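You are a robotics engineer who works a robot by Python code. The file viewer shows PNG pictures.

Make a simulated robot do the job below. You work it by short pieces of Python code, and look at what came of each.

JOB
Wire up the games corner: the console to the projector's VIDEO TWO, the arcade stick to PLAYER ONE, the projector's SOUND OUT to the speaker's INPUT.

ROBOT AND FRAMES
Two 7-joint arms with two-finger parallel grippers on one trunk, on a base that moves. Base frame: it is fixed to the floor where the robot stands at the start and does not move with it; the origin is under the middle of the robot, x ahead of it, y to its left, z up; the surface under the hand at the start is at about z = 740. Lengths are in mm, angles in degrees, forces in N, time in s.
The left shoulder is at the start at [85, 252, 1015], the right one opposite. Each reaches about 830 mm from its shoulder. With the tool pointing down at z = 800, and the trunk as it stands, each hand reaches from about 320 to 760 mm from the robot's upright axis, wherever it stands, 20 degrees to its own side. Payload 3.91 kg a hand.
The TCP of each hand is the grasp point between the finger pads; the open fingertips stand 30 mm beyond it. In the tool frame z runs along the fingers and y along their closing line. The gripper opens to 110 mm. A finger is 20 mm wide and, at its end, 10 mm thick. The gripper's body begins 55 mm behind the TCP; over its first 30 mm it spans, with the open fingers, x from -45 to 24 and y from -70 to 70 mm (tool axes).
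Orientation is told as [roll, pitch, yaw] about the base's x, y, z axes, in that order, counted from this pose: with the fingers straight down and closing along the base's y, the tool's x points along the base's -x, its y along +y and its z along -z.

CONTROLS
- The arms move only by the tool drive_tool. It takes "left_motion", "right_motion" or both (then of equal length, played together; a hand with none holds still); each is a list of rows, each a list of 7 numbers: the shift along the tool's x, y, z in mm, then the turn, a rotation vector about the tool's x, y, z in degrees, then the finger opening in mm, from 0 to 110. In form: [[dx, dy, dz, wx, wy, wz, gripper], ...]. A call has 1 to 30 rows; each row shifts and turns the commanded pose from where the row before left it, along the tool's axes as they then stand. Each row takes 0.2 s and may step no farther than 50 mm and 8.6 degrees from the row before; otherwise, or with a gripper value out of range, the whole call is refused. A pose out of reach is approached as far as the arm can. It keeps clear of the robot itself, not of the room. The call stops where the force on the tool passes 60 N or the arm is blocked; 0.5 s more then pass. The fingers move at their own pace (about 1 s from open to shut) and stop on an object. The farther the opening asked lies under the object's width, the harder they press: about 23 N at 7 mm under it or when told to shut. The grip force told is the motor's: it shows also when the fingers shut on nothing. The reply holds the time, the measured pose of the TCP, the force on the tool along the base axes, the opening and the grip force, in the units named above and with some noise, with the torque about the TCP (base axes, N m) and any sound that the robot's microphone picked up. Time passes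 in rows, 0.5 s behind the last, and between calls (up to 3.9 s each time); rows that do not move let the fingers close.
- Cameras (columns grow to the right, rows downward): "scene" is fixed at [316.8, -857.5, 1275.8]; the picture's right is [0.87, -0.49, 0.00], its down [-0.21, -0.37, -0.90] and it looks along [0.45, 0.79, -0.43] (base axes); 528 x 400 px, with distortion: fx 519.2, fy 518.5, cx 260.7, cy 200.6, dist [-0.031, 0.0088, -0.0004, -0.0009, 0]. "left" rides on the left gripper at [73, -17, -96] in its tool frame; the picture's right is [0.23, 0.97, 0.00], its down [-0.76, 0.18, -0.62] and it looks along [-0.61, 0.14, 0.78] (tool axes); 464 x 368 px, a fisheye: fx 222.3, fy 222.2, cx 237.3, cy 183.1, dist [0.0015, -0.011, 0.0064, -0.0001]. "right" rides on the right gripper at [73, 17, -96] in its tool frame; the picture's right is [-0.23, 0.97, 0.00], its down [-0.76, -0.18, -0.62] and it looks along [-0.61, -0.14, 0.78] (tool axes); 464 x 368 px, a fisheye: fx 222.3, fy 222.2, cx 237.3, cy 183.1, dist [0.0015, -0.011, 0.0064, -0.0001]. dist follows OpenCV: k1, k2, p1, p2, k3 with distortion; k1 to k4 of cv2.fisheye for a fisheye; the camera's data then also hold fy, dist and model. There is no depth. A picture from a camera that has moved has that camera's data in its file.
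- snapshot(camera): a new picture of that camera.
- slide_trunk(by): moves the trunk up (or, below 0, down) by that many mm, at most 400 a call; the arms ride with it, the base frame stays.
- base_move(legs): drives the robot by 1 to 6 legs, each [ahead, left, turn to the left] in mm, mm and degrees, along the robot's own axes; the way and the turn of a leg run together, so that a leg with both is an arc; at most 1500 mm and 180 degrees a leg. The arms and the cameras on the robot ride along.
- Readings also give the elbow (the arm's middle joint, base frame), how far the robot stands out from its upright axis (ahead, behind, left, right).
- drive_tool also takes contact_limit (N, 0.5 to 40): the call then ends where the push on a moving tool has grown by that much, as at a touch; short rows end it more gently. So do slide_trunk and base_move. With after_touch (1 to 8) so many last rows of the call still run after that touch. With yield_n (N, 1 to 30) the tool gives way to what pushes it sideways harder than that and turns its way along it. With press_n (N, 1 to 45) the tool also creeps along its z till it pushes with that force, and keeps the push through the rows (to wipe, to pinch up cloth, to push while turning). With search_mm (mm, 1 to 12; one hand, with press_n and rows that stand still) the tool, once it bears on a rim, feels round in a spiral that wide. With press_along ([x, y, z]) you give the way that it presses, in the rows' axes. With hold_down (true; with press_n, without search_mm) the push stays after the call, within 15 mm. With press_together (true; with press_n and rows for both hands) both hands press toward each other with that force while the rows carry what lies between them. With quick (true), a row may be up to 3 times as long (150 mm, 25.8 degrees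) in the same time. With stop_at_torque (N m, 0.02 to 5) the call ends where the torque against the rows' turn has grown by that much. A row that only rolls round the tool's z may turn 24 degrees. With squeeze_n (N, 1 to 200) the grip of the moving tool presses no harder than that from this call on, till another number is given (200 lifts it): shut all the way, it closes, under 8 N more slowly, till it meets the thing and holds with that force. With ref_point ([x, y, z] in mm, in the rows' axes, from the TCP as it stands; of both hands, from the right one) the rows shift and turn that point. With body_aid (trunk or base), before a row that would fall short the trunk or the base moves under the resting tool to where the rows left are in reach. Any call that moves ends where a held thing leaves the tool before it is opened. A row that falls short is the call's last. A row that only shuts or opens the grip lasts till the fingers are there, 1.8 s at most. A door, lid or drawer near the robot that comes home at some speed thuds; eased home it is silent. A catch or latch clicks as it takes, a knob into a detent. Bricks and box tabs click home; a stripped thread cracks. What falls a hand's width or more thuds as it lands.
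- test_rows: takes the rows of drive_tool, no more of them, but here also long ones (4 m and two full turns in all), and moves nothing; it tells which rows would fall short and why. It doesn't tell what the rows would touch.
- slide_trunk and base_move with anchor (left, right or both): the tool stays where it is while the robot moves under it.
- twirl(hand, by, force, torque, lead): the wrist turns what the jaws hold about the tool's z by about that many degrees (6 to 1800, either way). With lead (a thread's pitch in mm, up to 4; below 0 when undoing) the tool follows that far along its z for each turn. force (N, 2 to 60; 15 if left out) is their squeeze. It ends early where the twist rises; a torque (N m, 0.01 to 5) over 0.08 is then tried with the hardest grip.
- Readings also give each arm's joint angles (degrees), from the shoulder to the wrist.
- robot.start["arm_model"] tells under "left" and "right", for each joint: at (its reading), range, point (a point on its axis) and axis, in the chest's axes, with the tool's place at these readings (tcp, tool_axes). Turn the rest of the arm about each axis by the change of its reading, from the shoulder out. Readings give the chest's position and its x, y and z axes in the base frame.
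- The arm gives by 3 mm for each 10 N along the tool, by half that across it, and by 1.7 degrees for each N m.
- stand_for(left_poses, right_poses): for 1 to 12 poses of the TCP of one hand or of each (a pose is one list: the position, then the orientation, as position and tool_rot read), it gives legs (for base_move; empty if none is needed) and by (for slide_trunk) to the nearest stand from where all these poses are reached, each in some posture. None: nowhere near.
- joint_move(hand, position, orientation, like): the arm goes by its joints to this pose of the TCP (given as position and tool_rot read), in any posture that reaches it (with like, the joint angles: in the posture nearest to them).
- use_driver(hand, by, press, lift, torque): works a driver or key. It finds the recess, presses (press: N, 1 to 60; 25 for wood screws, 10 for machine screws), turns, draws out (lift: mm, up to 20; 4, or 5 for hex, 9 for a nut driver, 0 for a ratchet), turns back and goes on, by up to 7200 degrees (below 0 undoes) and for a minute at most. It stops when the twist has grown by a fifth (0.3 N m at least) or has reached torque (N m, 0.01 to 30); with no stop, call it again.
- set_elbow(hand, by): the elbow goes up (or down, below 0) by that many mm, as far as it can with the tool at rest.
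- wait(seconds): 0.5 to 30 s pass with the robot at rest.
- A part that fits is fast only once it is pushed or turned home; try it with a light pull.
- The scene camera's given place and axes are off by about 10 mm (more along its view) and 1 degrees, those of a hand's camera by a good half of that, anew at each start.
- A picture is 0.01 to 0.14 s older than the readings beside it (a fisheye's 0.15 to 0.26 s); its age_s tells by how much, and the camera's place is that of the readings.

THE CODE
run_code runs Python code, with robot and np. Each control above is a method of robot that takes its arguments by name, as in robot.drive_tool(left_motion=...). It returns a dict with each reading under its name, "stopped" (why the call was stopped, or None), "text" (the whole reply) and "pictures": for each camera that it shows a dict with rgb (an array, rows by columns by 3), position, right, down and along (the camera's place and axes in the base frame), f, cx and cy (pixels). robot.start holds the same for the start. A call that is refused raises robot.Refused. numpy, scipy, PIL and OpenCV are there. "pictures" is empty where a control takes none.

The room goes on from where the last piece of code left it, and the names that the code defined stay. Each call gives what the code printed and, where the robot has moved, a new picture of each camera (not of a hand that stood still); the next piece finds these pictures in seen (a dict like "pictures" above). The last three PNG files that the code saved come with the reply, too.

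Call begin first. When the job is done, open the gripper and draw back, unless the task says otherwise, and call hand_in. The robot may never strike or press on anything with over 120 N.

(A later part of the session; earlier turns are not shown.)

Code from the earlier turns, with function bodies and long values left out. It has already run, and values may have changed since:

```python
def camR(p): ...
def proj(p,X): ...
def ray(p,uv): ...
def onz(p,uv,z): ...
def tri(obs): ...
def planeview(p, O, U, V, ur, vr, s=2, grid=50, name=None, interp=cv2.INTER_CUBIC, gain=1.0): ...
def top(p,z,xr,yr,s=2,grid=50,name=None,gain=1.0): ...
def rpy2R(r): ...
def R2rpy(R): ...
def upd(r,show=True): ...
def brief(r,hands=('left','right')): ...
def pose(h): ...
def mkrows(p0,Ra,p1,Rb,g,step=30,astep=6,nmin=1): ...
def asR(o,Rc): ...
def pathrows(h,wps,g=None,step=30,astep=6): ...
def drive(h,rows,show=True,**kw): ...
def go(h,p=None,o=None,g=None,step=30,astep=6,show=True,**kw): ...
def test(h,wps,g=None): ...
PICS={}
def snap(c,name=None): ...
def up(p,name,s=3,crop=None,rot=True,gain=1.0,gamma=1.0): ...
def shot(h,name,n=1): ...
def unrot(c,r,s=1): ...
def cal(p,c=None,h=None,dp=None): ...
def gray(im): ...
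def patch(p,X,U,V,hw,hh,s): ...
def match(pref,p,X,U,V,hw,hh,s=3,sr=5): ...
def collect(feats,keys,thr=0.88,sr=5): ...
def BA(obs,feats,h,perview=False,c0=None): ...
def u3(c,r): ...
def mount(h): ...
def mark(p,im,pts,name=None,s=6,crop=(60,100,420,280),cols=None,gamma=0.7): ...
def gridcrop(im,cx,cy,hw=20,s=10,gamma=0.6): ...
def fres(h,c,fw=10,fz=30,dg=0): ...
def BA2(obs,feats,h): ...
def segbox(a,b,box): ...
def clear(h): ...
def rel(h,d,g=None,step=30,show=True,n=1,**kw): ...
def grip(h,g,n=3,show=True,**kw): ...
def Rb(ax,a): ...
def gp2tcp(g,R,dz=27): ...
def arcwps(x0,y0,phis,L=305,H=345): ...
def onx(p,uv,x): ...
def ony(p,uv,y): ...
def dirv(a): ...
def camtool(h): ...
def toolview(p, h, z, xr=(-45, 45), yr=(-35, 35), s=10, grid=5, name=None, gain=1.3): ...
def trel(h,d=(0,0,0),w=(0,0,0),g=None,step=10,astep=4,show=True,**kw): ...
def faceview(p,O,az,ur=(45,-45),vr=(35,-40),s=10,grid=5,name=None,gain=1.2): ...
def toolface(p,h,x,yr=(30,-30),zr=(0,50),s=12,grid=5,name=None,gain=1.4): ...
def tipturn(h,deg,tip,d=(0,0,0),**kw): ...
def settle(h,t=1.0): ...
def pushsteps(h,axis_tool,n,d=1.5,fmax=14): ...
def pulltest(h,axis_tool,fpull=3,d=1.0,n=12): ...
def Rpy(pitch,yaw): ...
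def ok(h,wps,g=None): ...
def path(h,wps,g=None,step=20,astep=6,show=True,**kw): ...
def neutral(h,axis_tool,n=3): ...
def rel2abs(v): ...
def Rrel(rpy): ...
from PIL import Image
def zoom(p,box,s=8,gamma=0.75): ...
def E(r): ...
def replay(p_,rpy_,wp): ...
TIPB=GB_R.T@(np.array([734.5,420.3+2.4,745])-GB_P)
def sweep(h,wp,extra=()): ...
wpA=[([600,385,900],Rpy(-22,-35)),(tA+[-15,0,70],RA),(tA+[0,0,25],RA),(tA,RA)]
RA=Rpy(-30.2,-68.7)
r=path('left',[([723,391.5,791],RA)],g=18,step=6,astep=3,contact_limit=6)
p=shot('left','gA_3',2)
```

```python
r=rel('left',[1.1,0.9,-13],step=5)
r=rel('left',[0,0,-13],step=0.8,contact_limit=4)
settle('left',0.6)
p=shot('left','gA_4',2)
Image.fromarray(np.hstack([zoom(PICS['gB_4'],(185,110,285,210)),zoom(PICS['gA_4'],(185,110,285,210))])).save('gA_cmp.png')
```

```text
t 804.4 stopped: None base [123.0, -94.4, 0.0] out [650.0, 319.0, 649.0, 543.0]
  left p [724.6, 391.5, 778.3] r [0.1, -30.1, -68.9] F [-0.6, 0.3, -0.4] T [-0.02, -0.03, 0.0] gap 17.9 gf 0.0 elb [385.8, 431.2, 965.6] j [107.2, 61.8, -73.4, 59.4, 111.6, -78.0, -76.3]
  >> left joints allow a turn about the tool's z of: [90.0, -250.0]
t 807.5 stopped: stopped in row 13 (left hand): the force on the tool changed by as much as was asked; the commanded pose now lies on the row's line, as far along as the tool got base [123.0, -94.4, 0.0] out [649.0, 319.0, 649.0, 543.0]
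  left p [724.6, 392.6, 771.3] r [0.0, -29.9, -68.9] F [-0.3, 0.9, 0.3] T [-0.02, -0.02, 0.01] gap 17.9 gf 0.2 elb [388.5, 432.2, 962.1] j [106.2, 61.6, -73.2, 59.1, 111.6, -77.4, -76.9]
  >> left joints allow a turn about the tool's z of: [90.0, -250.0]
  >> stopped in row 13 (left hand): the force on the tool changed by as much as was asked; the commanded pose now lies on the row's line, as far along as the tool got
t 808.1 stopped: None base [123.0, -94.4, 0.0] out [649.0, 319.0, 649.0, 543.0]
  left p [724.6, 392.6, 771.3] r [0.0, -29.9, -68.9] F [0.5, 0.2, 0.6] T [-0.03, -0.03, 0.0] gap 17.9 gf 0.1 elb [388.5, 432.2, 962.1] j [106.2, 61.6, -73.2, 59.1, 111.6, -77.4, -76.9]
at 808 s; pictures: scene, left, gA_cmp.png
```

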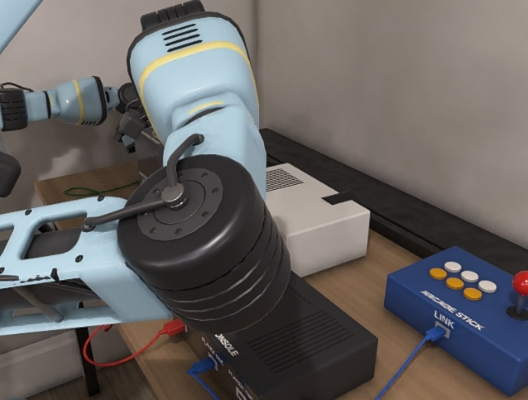

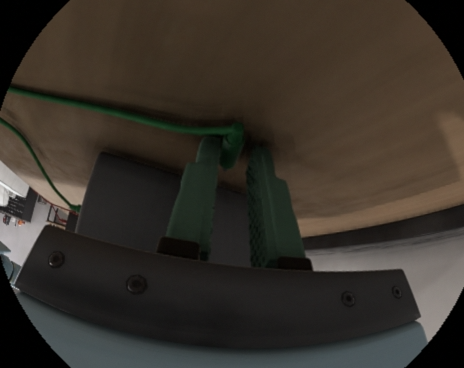

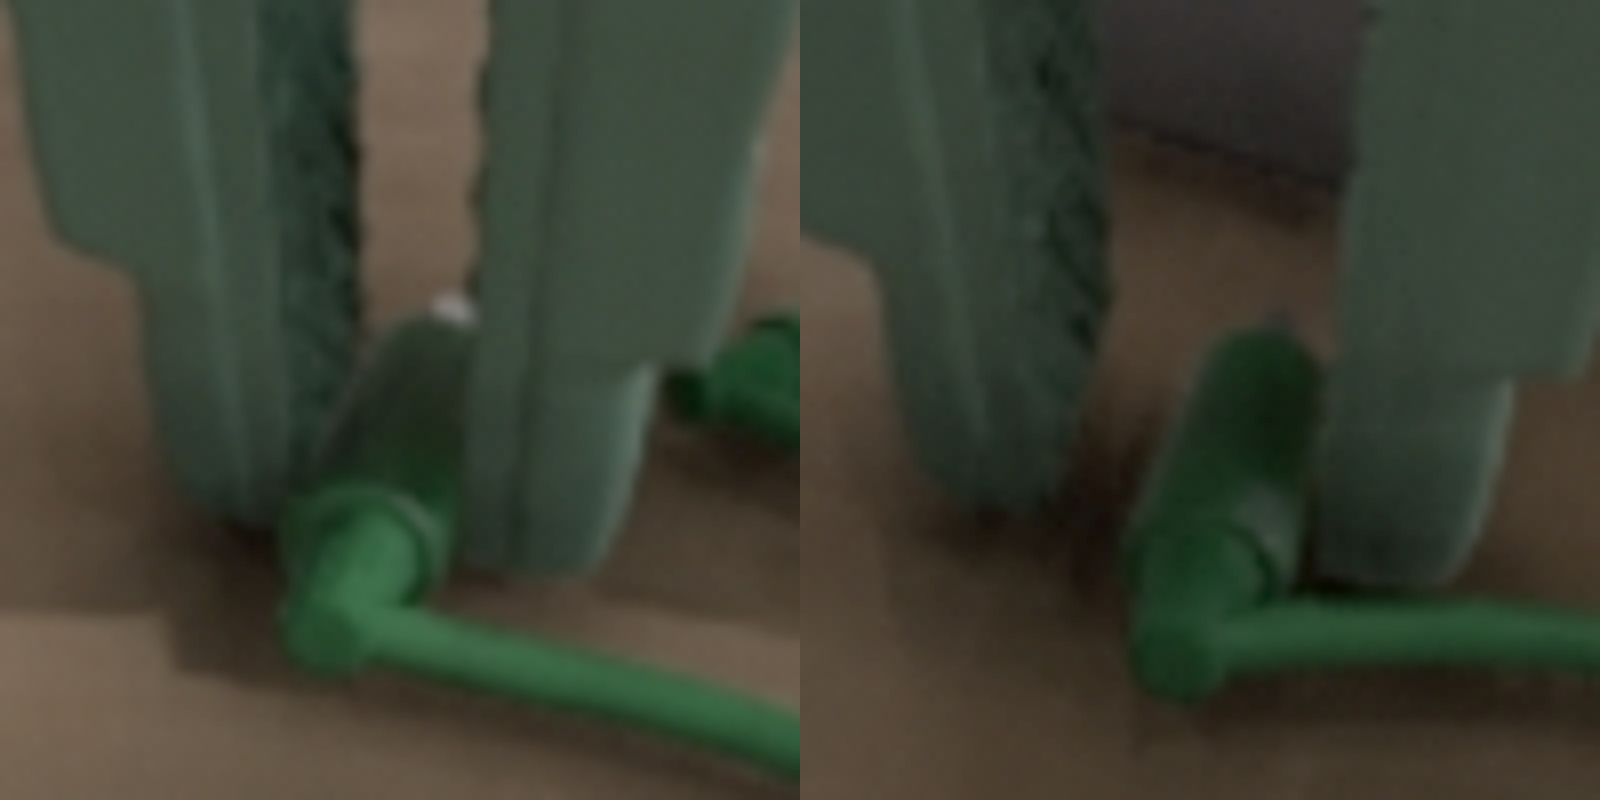

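```python
P,R=pose('left')
r=rel('left',-R[:,1]*2.2+np.array([0,0,-0.6]),step=1.2)
grip('left',0,6)
settle('left',0.6)
p=shot('left','gA_5',2)
GA_P,GA_R=pose('left')
r=rel('left',[0,0,35],step=5)
settle('left',1.0)
p=shot('left','gA_6',2)
Image.fromarray(np.hstack([zoom(PICS['gB_5'],(185,110,285,210)),zoom(PICS['gA_6'],(185,110,285,210))])).save('gA_cmp2.png')
```

```text
t 808.7 stopped: None base [123.0, -94.4, 0.0] out [648.0, 319.0, 649.0, 544.0]
  left p [721.9, 391.3, 770.8] r [0.3, -30.2, -68.9] F [2.0, 1.6, 2.4] T [-0.04, -0.08, 0.01] gap 17.6 gf 0.1 elb [386.1, 432.7, 962.0] j [106.0, 62.0, -73.1, 59.7, 111.6, -77.1, -76.6]
  >> left joints allow a turn about the tool's z of: [90.0, -250.0]
t 810.7 stopped: None base [123.0, -94.4, 0.0] out [646.0, 319.0, 649.0, 543.0]
  left p [721.5, 392.1, 771.5] r [0.2, -30.2, -68.9] F [-0.6, 0.1, 3.1] T [-0.01, 0.06, -0.01] gap 9.9 gf 23.1 elb [384.5, 434.9, 962.9] j [105.9, 62.2, -73.0, 60.2, 111.7, -77.1, -76.5]
  >> left joints allow a turn about the tool's z of: [90.0, -250.0]
t 811.3 stopped: None base [123.0, -94.4, 0.0] out [646.0, 319.0, 649.0, 543.0]
  left p [721.5, 392.0, 771.5] r [0.2, -30.2, -68.9] F [-0.8, 0.2, 2.1] T [-0.02, 0.04, 0.0] gap 9.9 gf 23.4 elb [384.5, 434.9, 962.9] j [105.9, 62.2, -73.0, 60.2, 111.7, -77.1, -76.5]
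t 813.0 stopped: None base [123.0, -94.4, 0.0] out [647.0, 319.0, 649.0, 543.0]
  left p [721.8, 391.4, 804.9] r [0.3, -30.2, -68.9] F [0.7, 0.7, -0.4] T [0.03, 0.01, 0.02] gap 9.8 gf 22.5 elb [383.8, 435.7, 975.7] j [108.9, 63.0, -71.6, 61.5, 110.5, -80.6, -73.9]
  >> left joints allow a turn about the tool's z of: [100.0, -250.0]
t 814.0 stopped: None base [123.0, -94.4, 0.0] out [647.0, 319.0, 649.0, 543.0]
  left p [721.9, 391.2, 804.6] r [0.3, -30.2, -68.9] F [-0.4, -0.3, -0.1] T [0.03, 0.0, -0.02] gap 9.8 gf 23.0 elb [383.3, 437.1, 971.2] j [108.8, 63.0, -71.6, 61.5, 110.5, -80.5, -73.9]
at 814 s; pictures: scene, left, gA_cmp2.png
```

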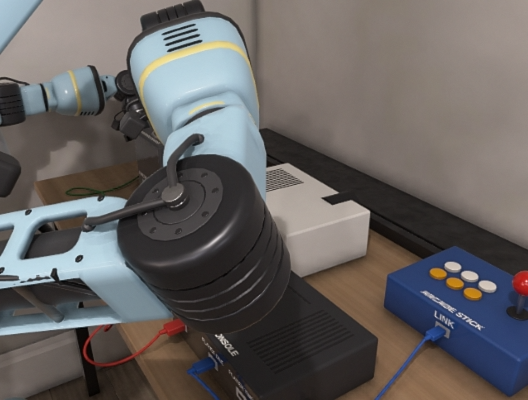

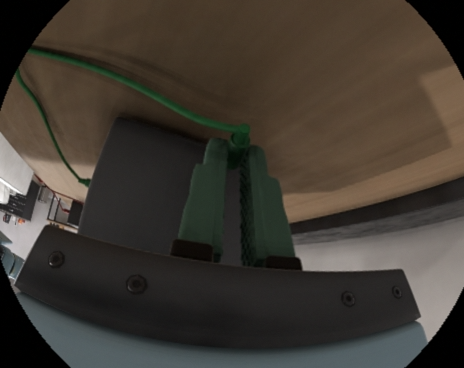

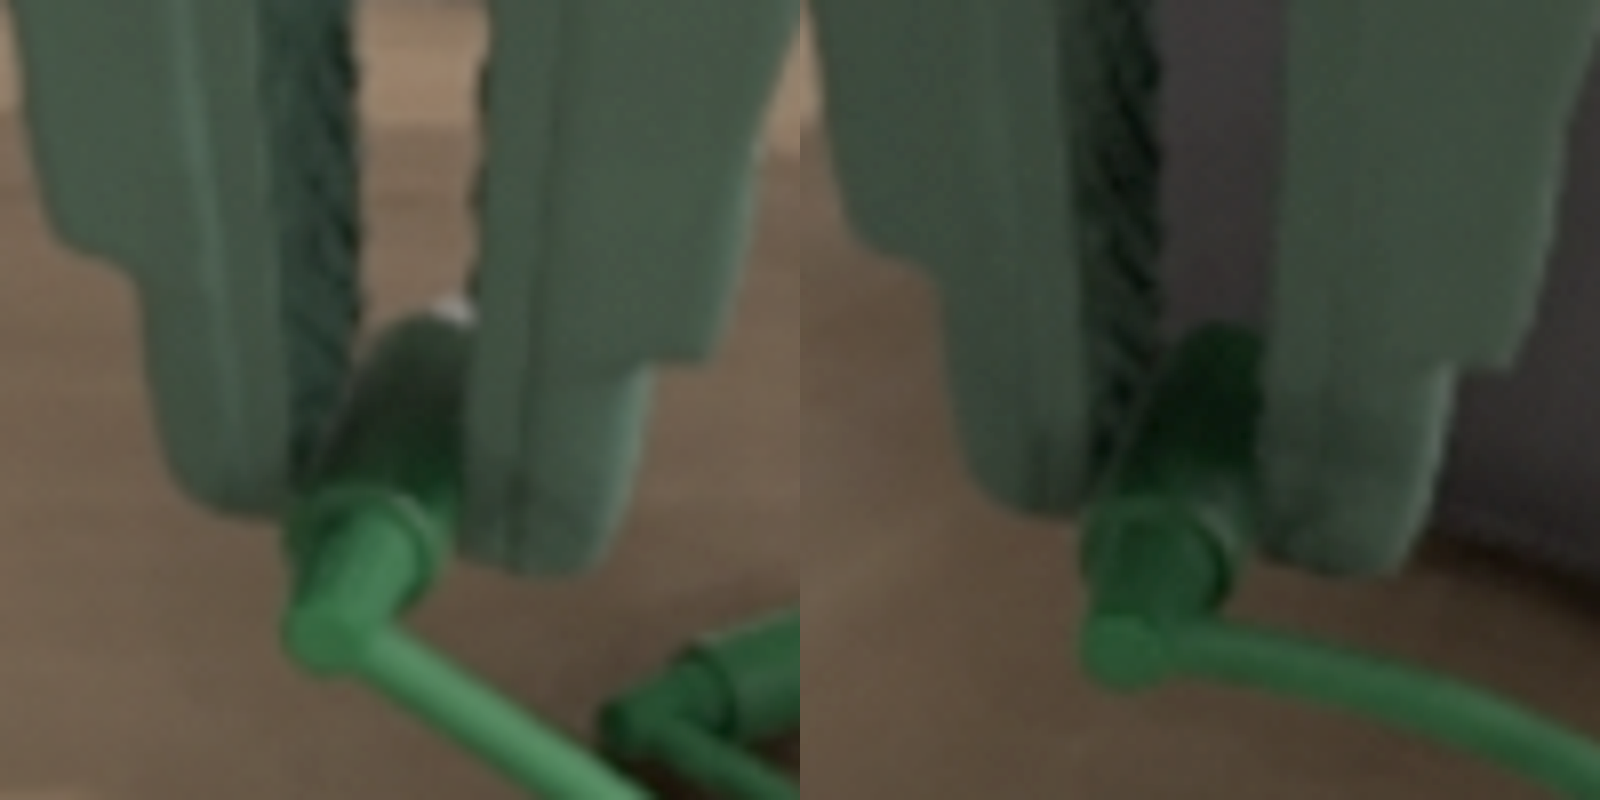

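```python
RS=Rpy(-30.3,0)
wpS=[([680,400,830],Rpy(-30.3,-62)),([585,400,880],Rpy(-30.3,-35)),([520,300,950],Rpy(-30.3,-10)),([520,120,960],RS),([620,-10,860],RS),([680,-34,800],RS),([717,-26,803],RS)]
print(ok('left',wpS)); sweep('left',wpS[:-1],extra=[TIPB])
r=path('left',wpS[:3],step=12,astep=4); clear('left')
settle('left',1.0)
p=shot('left','c_1',1)
up(p,'c_1_up.png',3,gamma=0.8)
```

```text
left hand would fall short: row 4, 5 (row 4: joint 4 at its end (1 is at the shoulder); short by 107.0 mm and 6.0 degrees; another posture of the arm reaches the last pose; with body_aid the robot looks for a place from which the rows are in reach)
False
ymax 524 {'speaker': (34, (-45, -70, -55), array([711., 393., 811.])), 'projector': (24, array([-19.89,  -0.17,  41.  ]), array([680., -34., 800.]))}
t 819.7 stopped: None base [123.0, -94.4, 0.0] out [495.0, 319.0, 656.0, 543.0]
  left p [520.5, 300.3, 950.0] r [0.0, -30.2, -9.8] F [-0.4, 0.1, 0.2] T [-0.03, 0.0, 0.0] gap 9.8 gf 23.2 elb [179.9, 486.0, 1034.5] j [111.9, 100.2, -54.9, 137.1, 93.3, -76.9, 29.9]
  >> left joints allow a turn about the tool's z of: [200.0, -140.0]
 wrist [ 426.32  316.57 1114.21] elbow [ 179.9  486.  1034.5] cam [407.85 302.51 996.25] forearm dist {'speaker': 298, 'projector': 479, 'console': 610, 'stick': 845, 'card': 1072} chest [193.3, -99.7, 1023.2]
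t 820.7 stopped: None base [123.0, -94.4, 0.0] out [495.0, 319.0, 656.0, 543.0]
  left p [520.7, 300.5, 949.8] r [0.0, -30.2, -9.8] F [0.0, -0.7, -0.1] T [0.02, 0.02, 0.0] gap 9.8 gf 22.7 elb [179.9, 486.0, 1034.5] j [111.9, 100.2, -54.9, 137.0, 93.3, -76.8, 29.8]
at 821 s; pictures: scene, left, c_1_up.png
```

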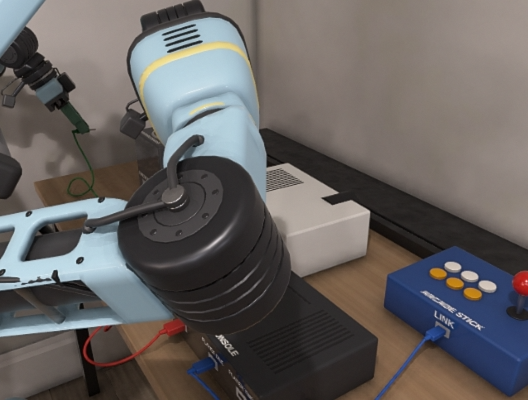

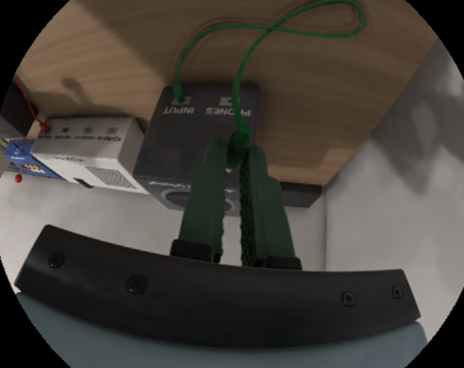

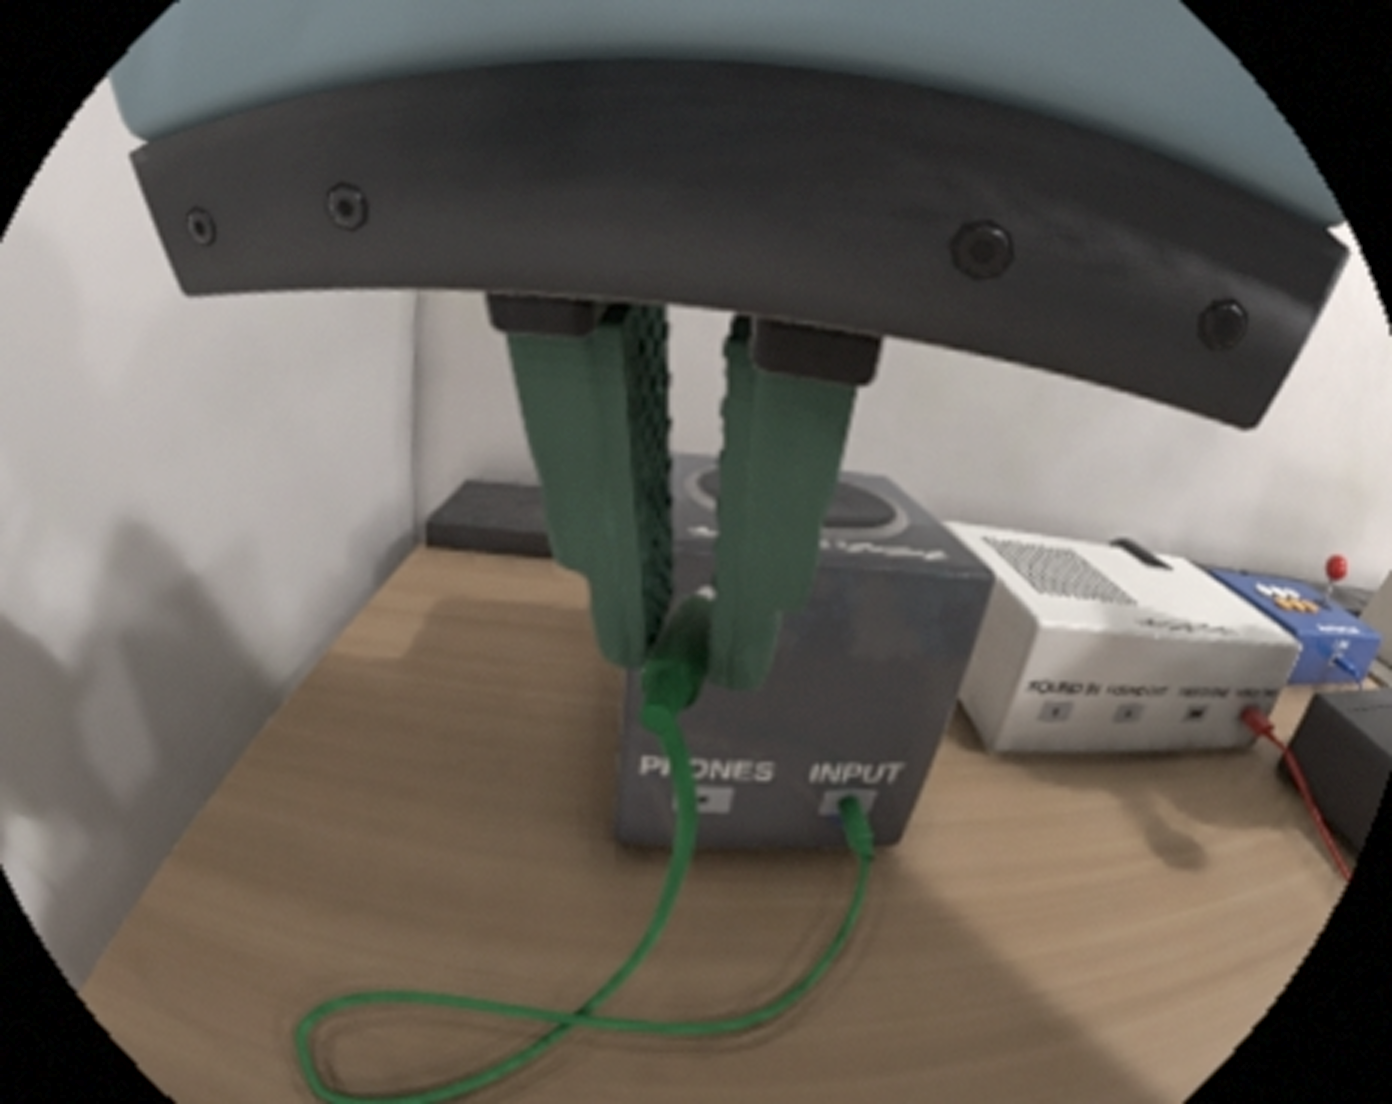

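```python
r=path('left',[([560,280,970],RS)],step=12,astep=4)
r=robot.base_move(legs=[[-20,-170,0]],contact_limit=8); upd(r)
settle('left',1.5); clear('left'); clear('right')
p=shot('left','c_2',1)
up(p,'c_2_up.png',3,gamma=0.8)
```

```text
t 822.1 stopped: None base [123.0, -94.4, 0.0] out [495.0, 319.0, 652.0, 544.0]
  left p [560.2, 280.5, 970.6] r [0.1, -30.7, -0.2] F [-1.2, -0.4, -1.3] T [-0.02, 0.0, 0.02] gap 9.8 gf 22.8 elb [262.1, 484.5, 1023.9] j [112.4, 85.6, -51.1, 133.5, 85.0, -89.1, 46.7]
  >> left joints allow a turn about the tool's z of: [210.0, -120.0]
t 826.2 stopped: None base [102.1, -271.1, 0.1] out [495.0, 319.0, 652.0, 543.0]
  left p [540.7, 111.6, 970.1] r [0.0, -30.7, -0.1] F [0.5, -1.3, 0.6] T [-0.03, -0.01, 0.01] gap 9.8 gf 23.0 elb [237.5, 311.0, 1021.9] j [112.4, 85.7, -51.1, 133.5, 85.1, -89.0, 46.6]
  right p [571.1, -467.5, 1010.8] r [-0.2, -15.2, 0.3] F [0.0, -0.2, -0.2] T [-0.03, 0.03, 0.0] gap 60.0 gf 0.2 elb [427.4, -745.6, 1099.7] j [143.0, 46.7, -77.6, 118.0, -81.4, 102.0, -107.9]
t 827.7 stopped: None base [102.0, -271.3, 0.1] out [495.0, 319.0, 652.0, 543.0]
  left p [540.8, 111.1, 970.2] r [0.1, -30.7, -0.1] F [0.3, -0.5, -0.5] T [0.0, 0.03, 0.02] gap 9.8 gf 22.7 elb [237.5, 311.0, 1021.9] j [112.4, 85.7, -51.1, 133.5, 85.1, -89.0, 46.6]
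 wrist [ 443.8   110.94 1133.57] elbow [ 237.5  311.  1021.9] cam [ 429.     94.13 1015.45] forearm dist {'speaker': 304, 'projector': 418, 'console': 458, 'stick': 692, 'card': 881} chest [174.0, -269.2, 1026.5]
 wrist [ 521.38 -467.93 1193.95] elbow [ 427.4 -745.6 1099.7] cam [ 475.5  -451.33 1084.07] forearm dist {'speaker': 704, 'projector': 488, 'console': 358, 'stick': 500, 'card': 386} chest [174.0, -269.2, 1026.5]
at 828 s; pictures: scene, right, left, c_2_up.png
```

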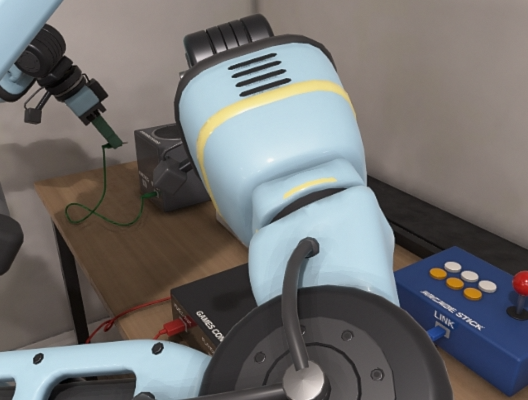

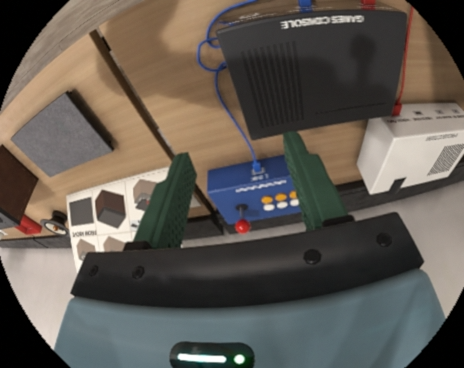

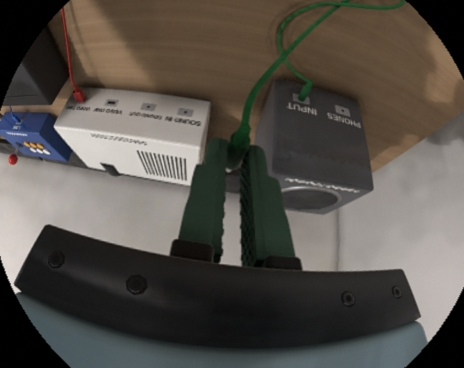

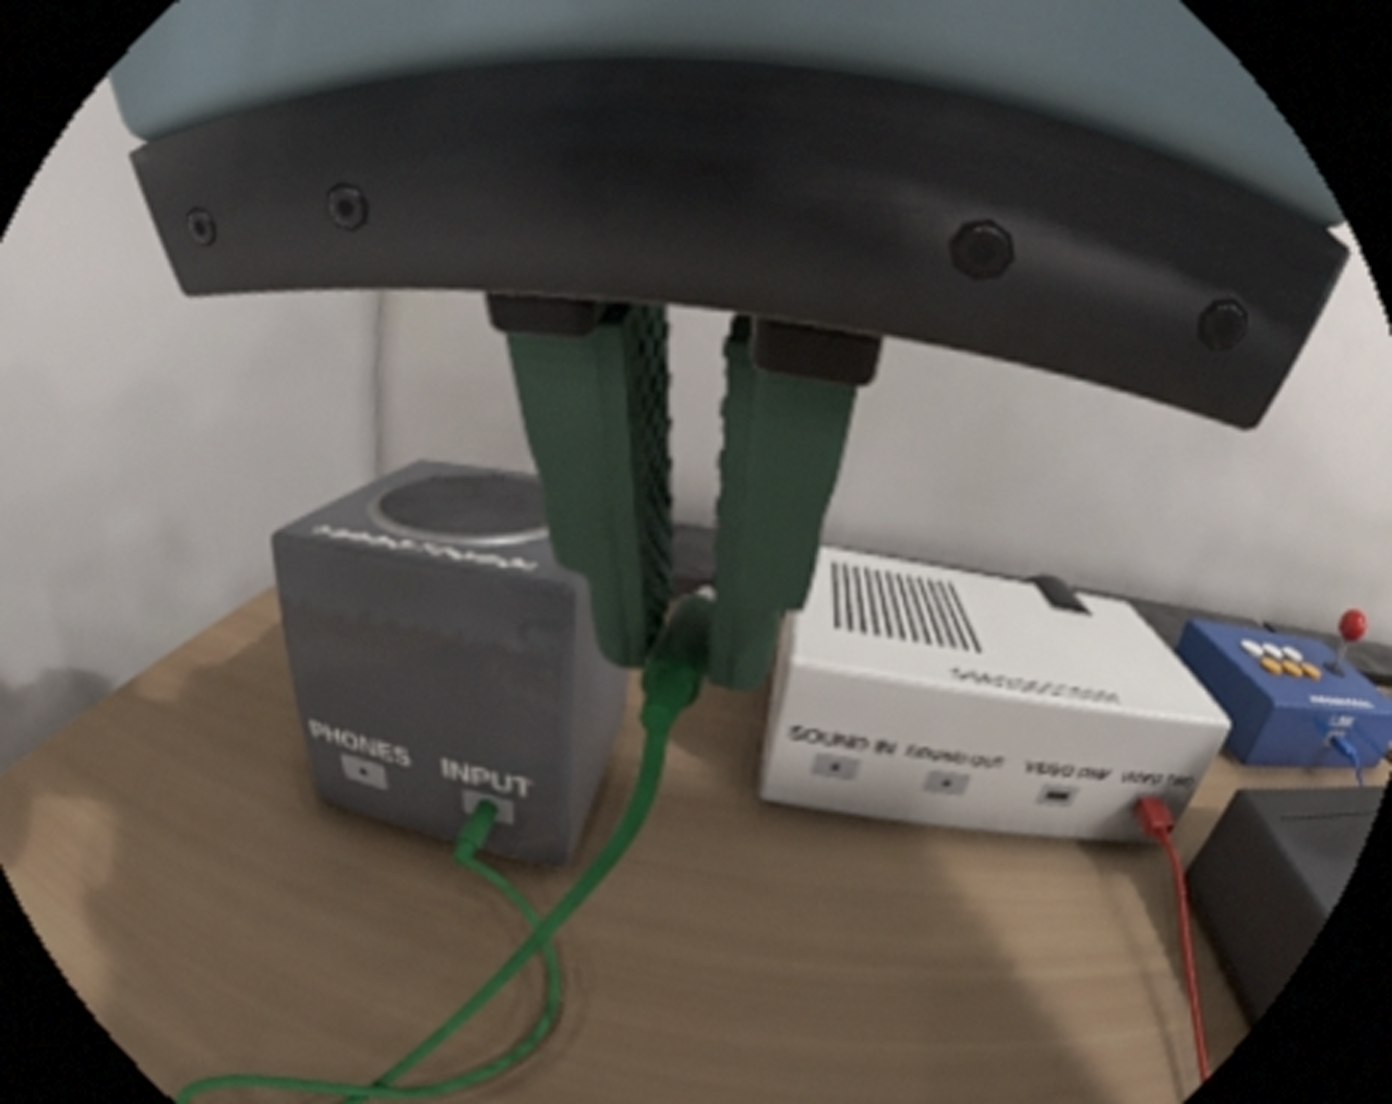

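```python
wpS=[([600,0,950],RS),([660,-30,840],RS),([682,-34,799],RS)]
print(ok('left',wpS+[([720,-26,803],RS)])); sweep('left',wpS,extra=[TIPB])
r=path('left',wpS[:1],step=5,contact_limit=4); clear('left')
settle('left',0.8); shot('scene','s_c3',1)
r=path('left',wpS[1:],step=5,contact_limit=4); clear('left')
settle('left',1.0)
p=shot('left','so_1',3)
up(p,'so_1_up.png',3,gamma=0.9)
O_SO=np.array([743.8,-26,777.5])
faceview(cal(p),O_SO,0,ur=(95,-95),vr=(35,-40),s=9,grid=5,name='so_1_face.png',gain=1.1)
```

```text
True
ymax 174 {'projector': (22, array([-19.89,  -0.17,  41.  ]), array([682., -34., 799.]))}
t 833.4 stopped: None base [102.0, -271.3, 0.1] out [519.0, 319.0, 597.0, 544.0]
  left p [600.2, -2.1, 951.0] r [0.3, -30.1, -0.3] F [0.9, 0.9, -0.7] T [0.0, 0.01, 0.01] gap 9.8 gf 22.9 elb [381.0, 253.3, 998.3] j [114.6, 58.8, -57.6, 128.8, 72.3, -99.6, 62.3]
  >> left joints allow a turn about the tool's z of: [230.0, -110.0]
 wrist [ 504.91   -2.6  1115.38] elbow [381.  253.3 998.3] cam [488.85 -19.02 997.37] forearm dist {'speaker': 252, 'projector': 361, 'console': 364, 'stick': 574, 'card': 751} chest [174.2, -269.2, 1027.1]
t 834.2 stopped: None base [102.0, -271.3, 0.1] out [519.0, 319.0, 597.0, 544.0]
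  left p [600.1, -2.0, 951.0] r [0.3, -30.1, -0.4] F [-0.5, 0.0, 0.0] T [-0.02, 0.0, 0.02] gap 9.8 gf 22.8 elb [382.0, 253.8, 995.1] j [114.6, 58.9, -57.5, 128.8, 72.3, -99.5, 62.3]
t 842.3 stopped: None base [102.0, -271.3, 0.1] out [600.0, 319.0, 559.0, 544.0]
  left p [680.7, -34.9, 800.0] r [0.1, -30.4, -0.2] F [-0.2, -1.2, -0.2] T [0.0, 0.0, 0.0] gap 9.8 gf 22.7 elb [407.3, 218.7, 927.0] j [100.5, 49.3, -68.9, 114.2, 50.0, -83.1, 60.5]
  >> left joints allow a turn about the tool's z of: [250.0, -180.0]
 wrist [584.55 -34.9  963.88] elbow [407.3 218.7 927. ] cam [569.11 -51.68 845.84] forearm dist {'speaker': 168, 'projector': 198, 'console': 227, 'stick': 438, 'card': 681} chest [174.5, -270.2, 1026.2]
t 843.3 stopped: None base [102.0, -271.3, 0.1] out [599.0, 319.0, 560.0, 544.0]
  left p [680.6, -34.6, 800.3] r [0.1, -30.5, -0.2] F [-0.6, 0.3, -0.3] T [0.01, -0.03, -0.01] gap 9.8 gf 22.8 elb [407.3, 218.7, 927.0] j [100.5, 49.4, -68.9, 114.3, 50.0, -83.1, 60.5]
at 843 s; pictures: scene, left, so_1_up.png, so_1_face.png
```

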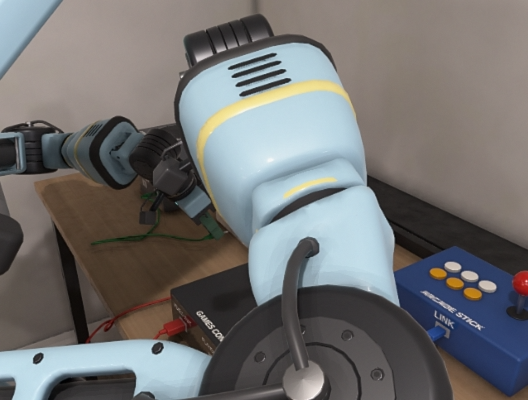

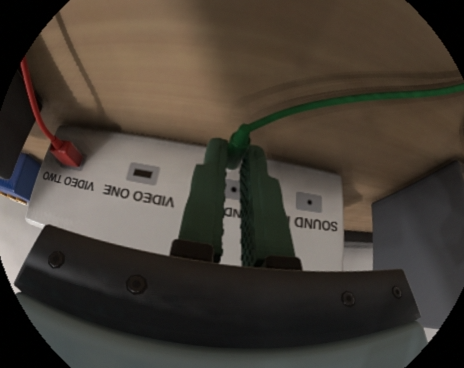

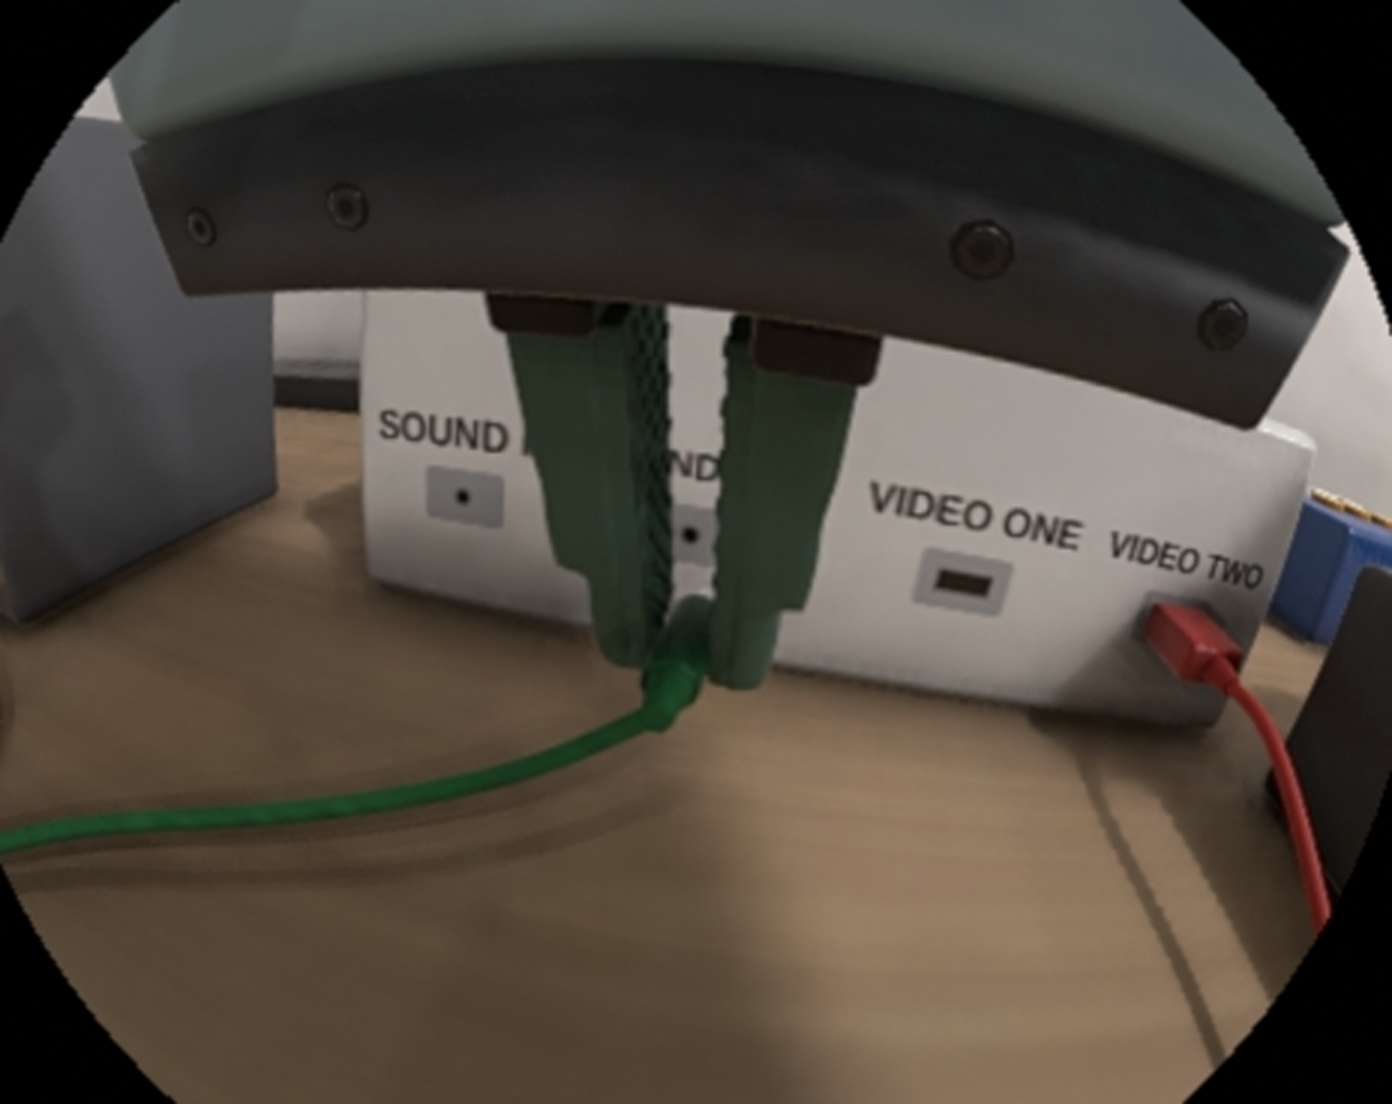

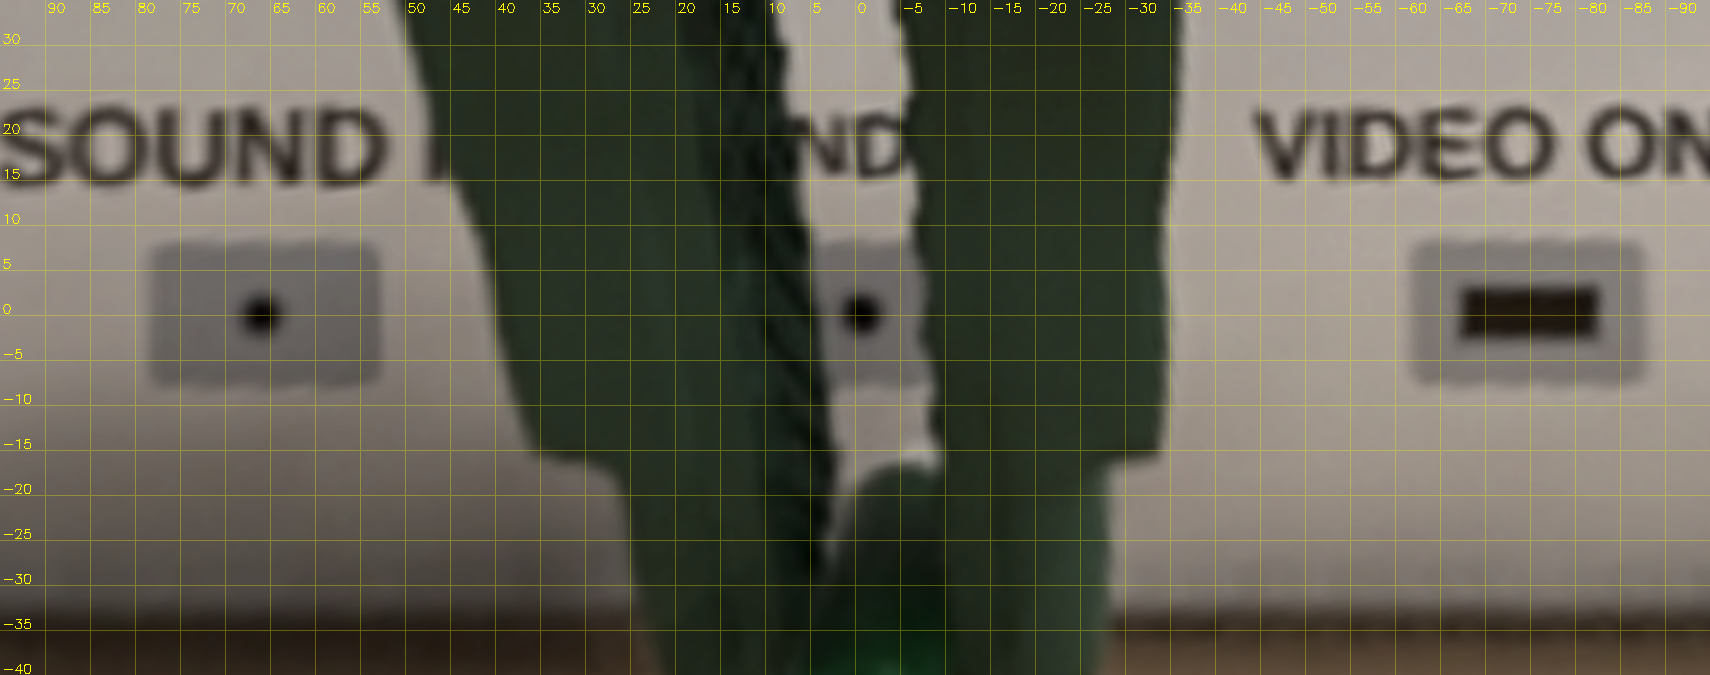

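```python
r=path('left',[([697,-27.8,798.3],RS)],step=4,astep=3)
r=rel('left',dirv(0)*14,step=0.5,contact_limit=2.5)
settle('left',0.8)
p=shot('left','so_2',3)
faceview(cal(p),O_SO,0,ur=(12,-12),vr=(8,-16),s=35,grid=2,name='so_2_face.png',gain=1.5)
q=dict(PICS['so_2']); q['rgb']=PICS['c_1']['rgb']
faceview(cal(q),O_SO,0,ur=(12,-12),vr=(8,-16),s=35,grid=2,name='so_2_tip.png',gain=1.6)
```

```text
t 844.7 stopped: None base [102.0, -271.3, 0.1] out [616.0, 319.0, 559.0, 544.0]
  left p [696.5, -27.8, 798.6] r [-0.5, -30.3, 0.6] F [0.1, 0.6, -0.2] T [0.02, 0.01, -0.01] gap 9.8 gf 22.9 elb [414.7, 213.4, 924.5] j [100.7, 48.8, -68.3, 110.4, 50.9, -81.5, 58.1]
  >> left joints allow a turn about the tool's z of: [250.0, -190.0]
t 849.8 stopped: stopped in row 23 (left hand): the force on the tool changed by as much as was asked; the commanded pose now lies on the row's line, as far along as the tool got base [102.0, -271.3, 0.1] out [626.0, 319.0, 554.0, 544.0]
  left p [707.9, -28.4, 797.8] r [-0.4, -30.3, 0.6] F [-0.8, -0.6, 0.0] T [0.02, 0.04, 0.03] gap 9.8 gf 23.4 elb [416.5, 207.9, 923.4] j [100.8, 47.6, -68.2, 108.0, 50.8, -80.9, 56.8]
  >> left joints allow a turn about the tool's z of: [240.0, -190.0]
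  >> stopped in row 23 (left hand): the force on the tool changed by as much as was asked; the commanded pose now lies on the row's line, as far along as the tool got
t 850.6 stopped: None base [102.0, -271.3, 0.1] out [626.0, 319.0, 554.0, 544.0]
  left p [707.9, -28.3, 797.6] r [-0.4, -30.3, 0.6] F [-0.6, -0.4, 0.2] T [0.0, -0.01, 0.01] gap 9.8 gf 23.5 elb [416.5, 207.9, 923.4] j [100.8, 47.6, -68.2, 107.9, 50.8, -80.9, 56.8]
at 851 s; pictures: scene, left, so_2_face.png, so_2_tip.png
```

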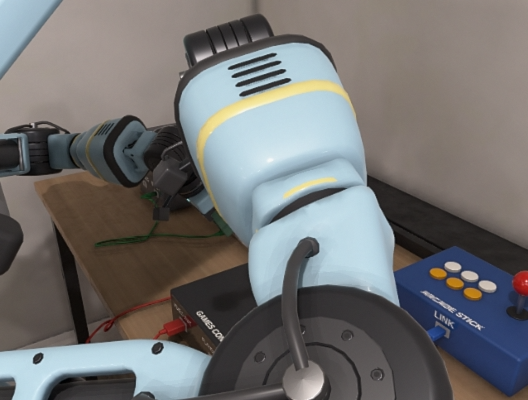

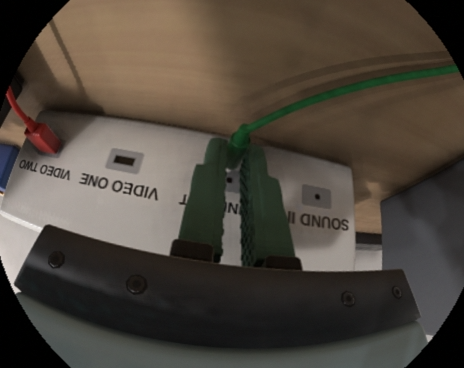

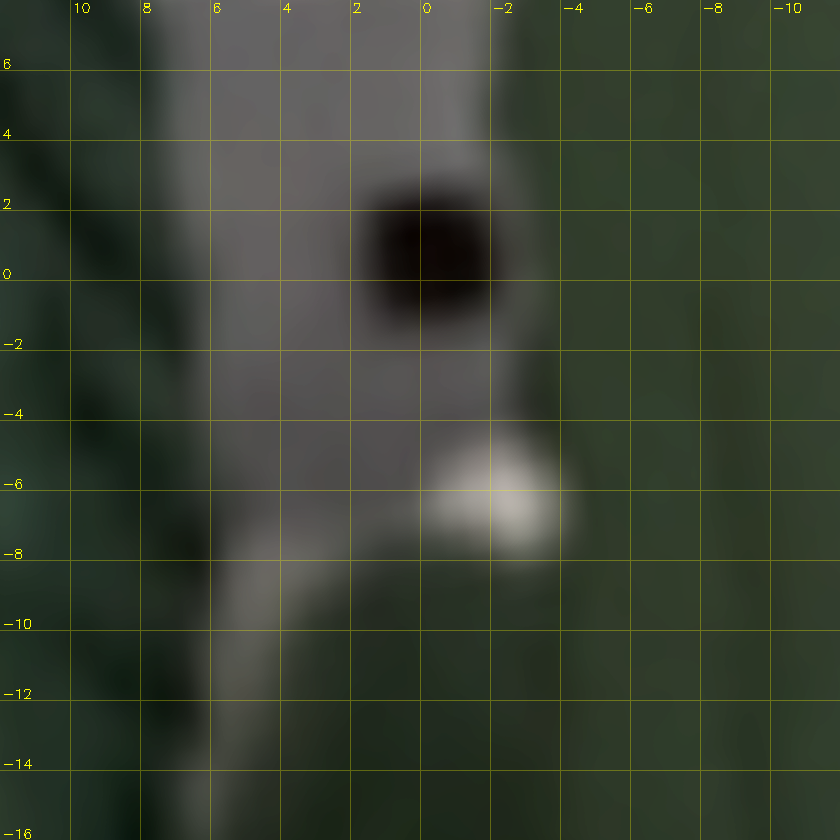

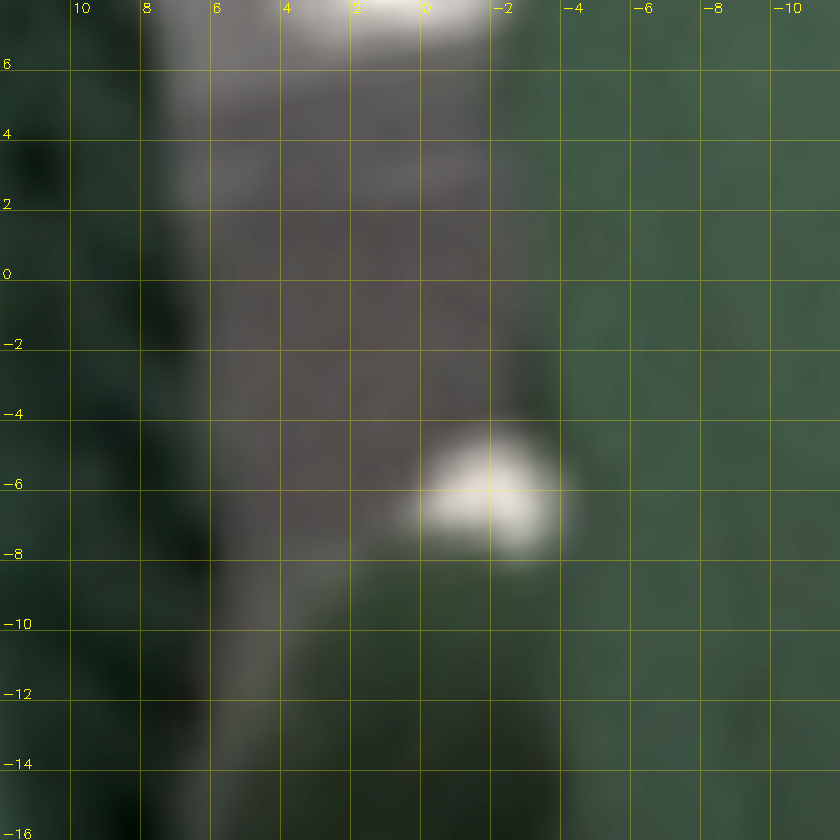

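```python
r=rel('left',-dirv(0)*3,step=1.5)
r=rel('left',dirv(90)*1.8+np.array([0,0,6.7]),step=1.5)
r=rel('left',dirv(0)*1.5,step=0.75)
settle('left',0.6)
p=shot('left','so_3',2)
faceview(cal(p),O_SO,0,ur=(80,-20),vr=(15,-15),s=18,grid=2,name='so_3_face.png',gain=1.5)
```

```text
t 851.1 stopped: None base [102.0, -271.3, 0.1] out [624.0, 319.0, 555.0, 544.0]
  left p [704.7, -27.7, 795.8] r [-0.4, -30.3, 0.6] F [-0.1, 0.0, -0.9] T [0.03, 0.01, 0.0] gap 9.8 gf 22.8 elb [416.0, 214.2, 927.1] j [100.6, 47.9, -68.1, 108.5, 50.7, -81.0, 57.0]
  >> left joints allow a turn about the tool's z of: [240.0, -190.0]
t 852.5 stopped: None base [102.0, -271.3, 0.1] out [623.0, 319.0, 557.0, 544.0]
  left p [704.1, -26.5, 803.7] r [-0.5, -30.3, 0.6] F [0.4, -0.3, -0.6] T [-0.03, -0.04, -0.01] gap 9.8 gf 23.0 elb [417.7, 209.7, 927.2] j [101.2, 48.2, -67.6, 108.9, 51.5, -81.7, 56.8]
  >> left joints allow a turn about the tool's z of: [240.0, -190.0]
t 853.1 stopped: None base [102.0, -271.3, 0.1] out [625.0, 319.0, 557.0, 544.0]
  left p [705.6, -26.2, 804.9] r [-0.4, -30.3, 0.6] F [-1.1, -0.3, -0.7] T [-0.01, 0.03, 0.02] gap 9.8 gf 22.3 elb [417.7, 209.7, 927.2] j [101.2, 48.1, -67.6, 108.5, 51.5, -81.6, 56.5]
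  >> left joints allow a turn about the tool's z of: [240.0, -190.0]
t 853.7 stopped: None base [102.0, -271.3, 0.1] out [625.0, 319.0, 556.0, 544.0]
  left p [705.6, -26.3, 805.1] r [-0.4, -30.3, 0.6] F [0.5, -0.4, 0.1] T [0.0, 0.01, -0.01] gap 9.8 gf 23.4 elb [417.7, 209.7, 927.2] j [101.2, 48.1, -67.6, 108.5, 51.5, -81.6, 56.5]
at 854 s; pictures: scene, left, so_3_face.png
```

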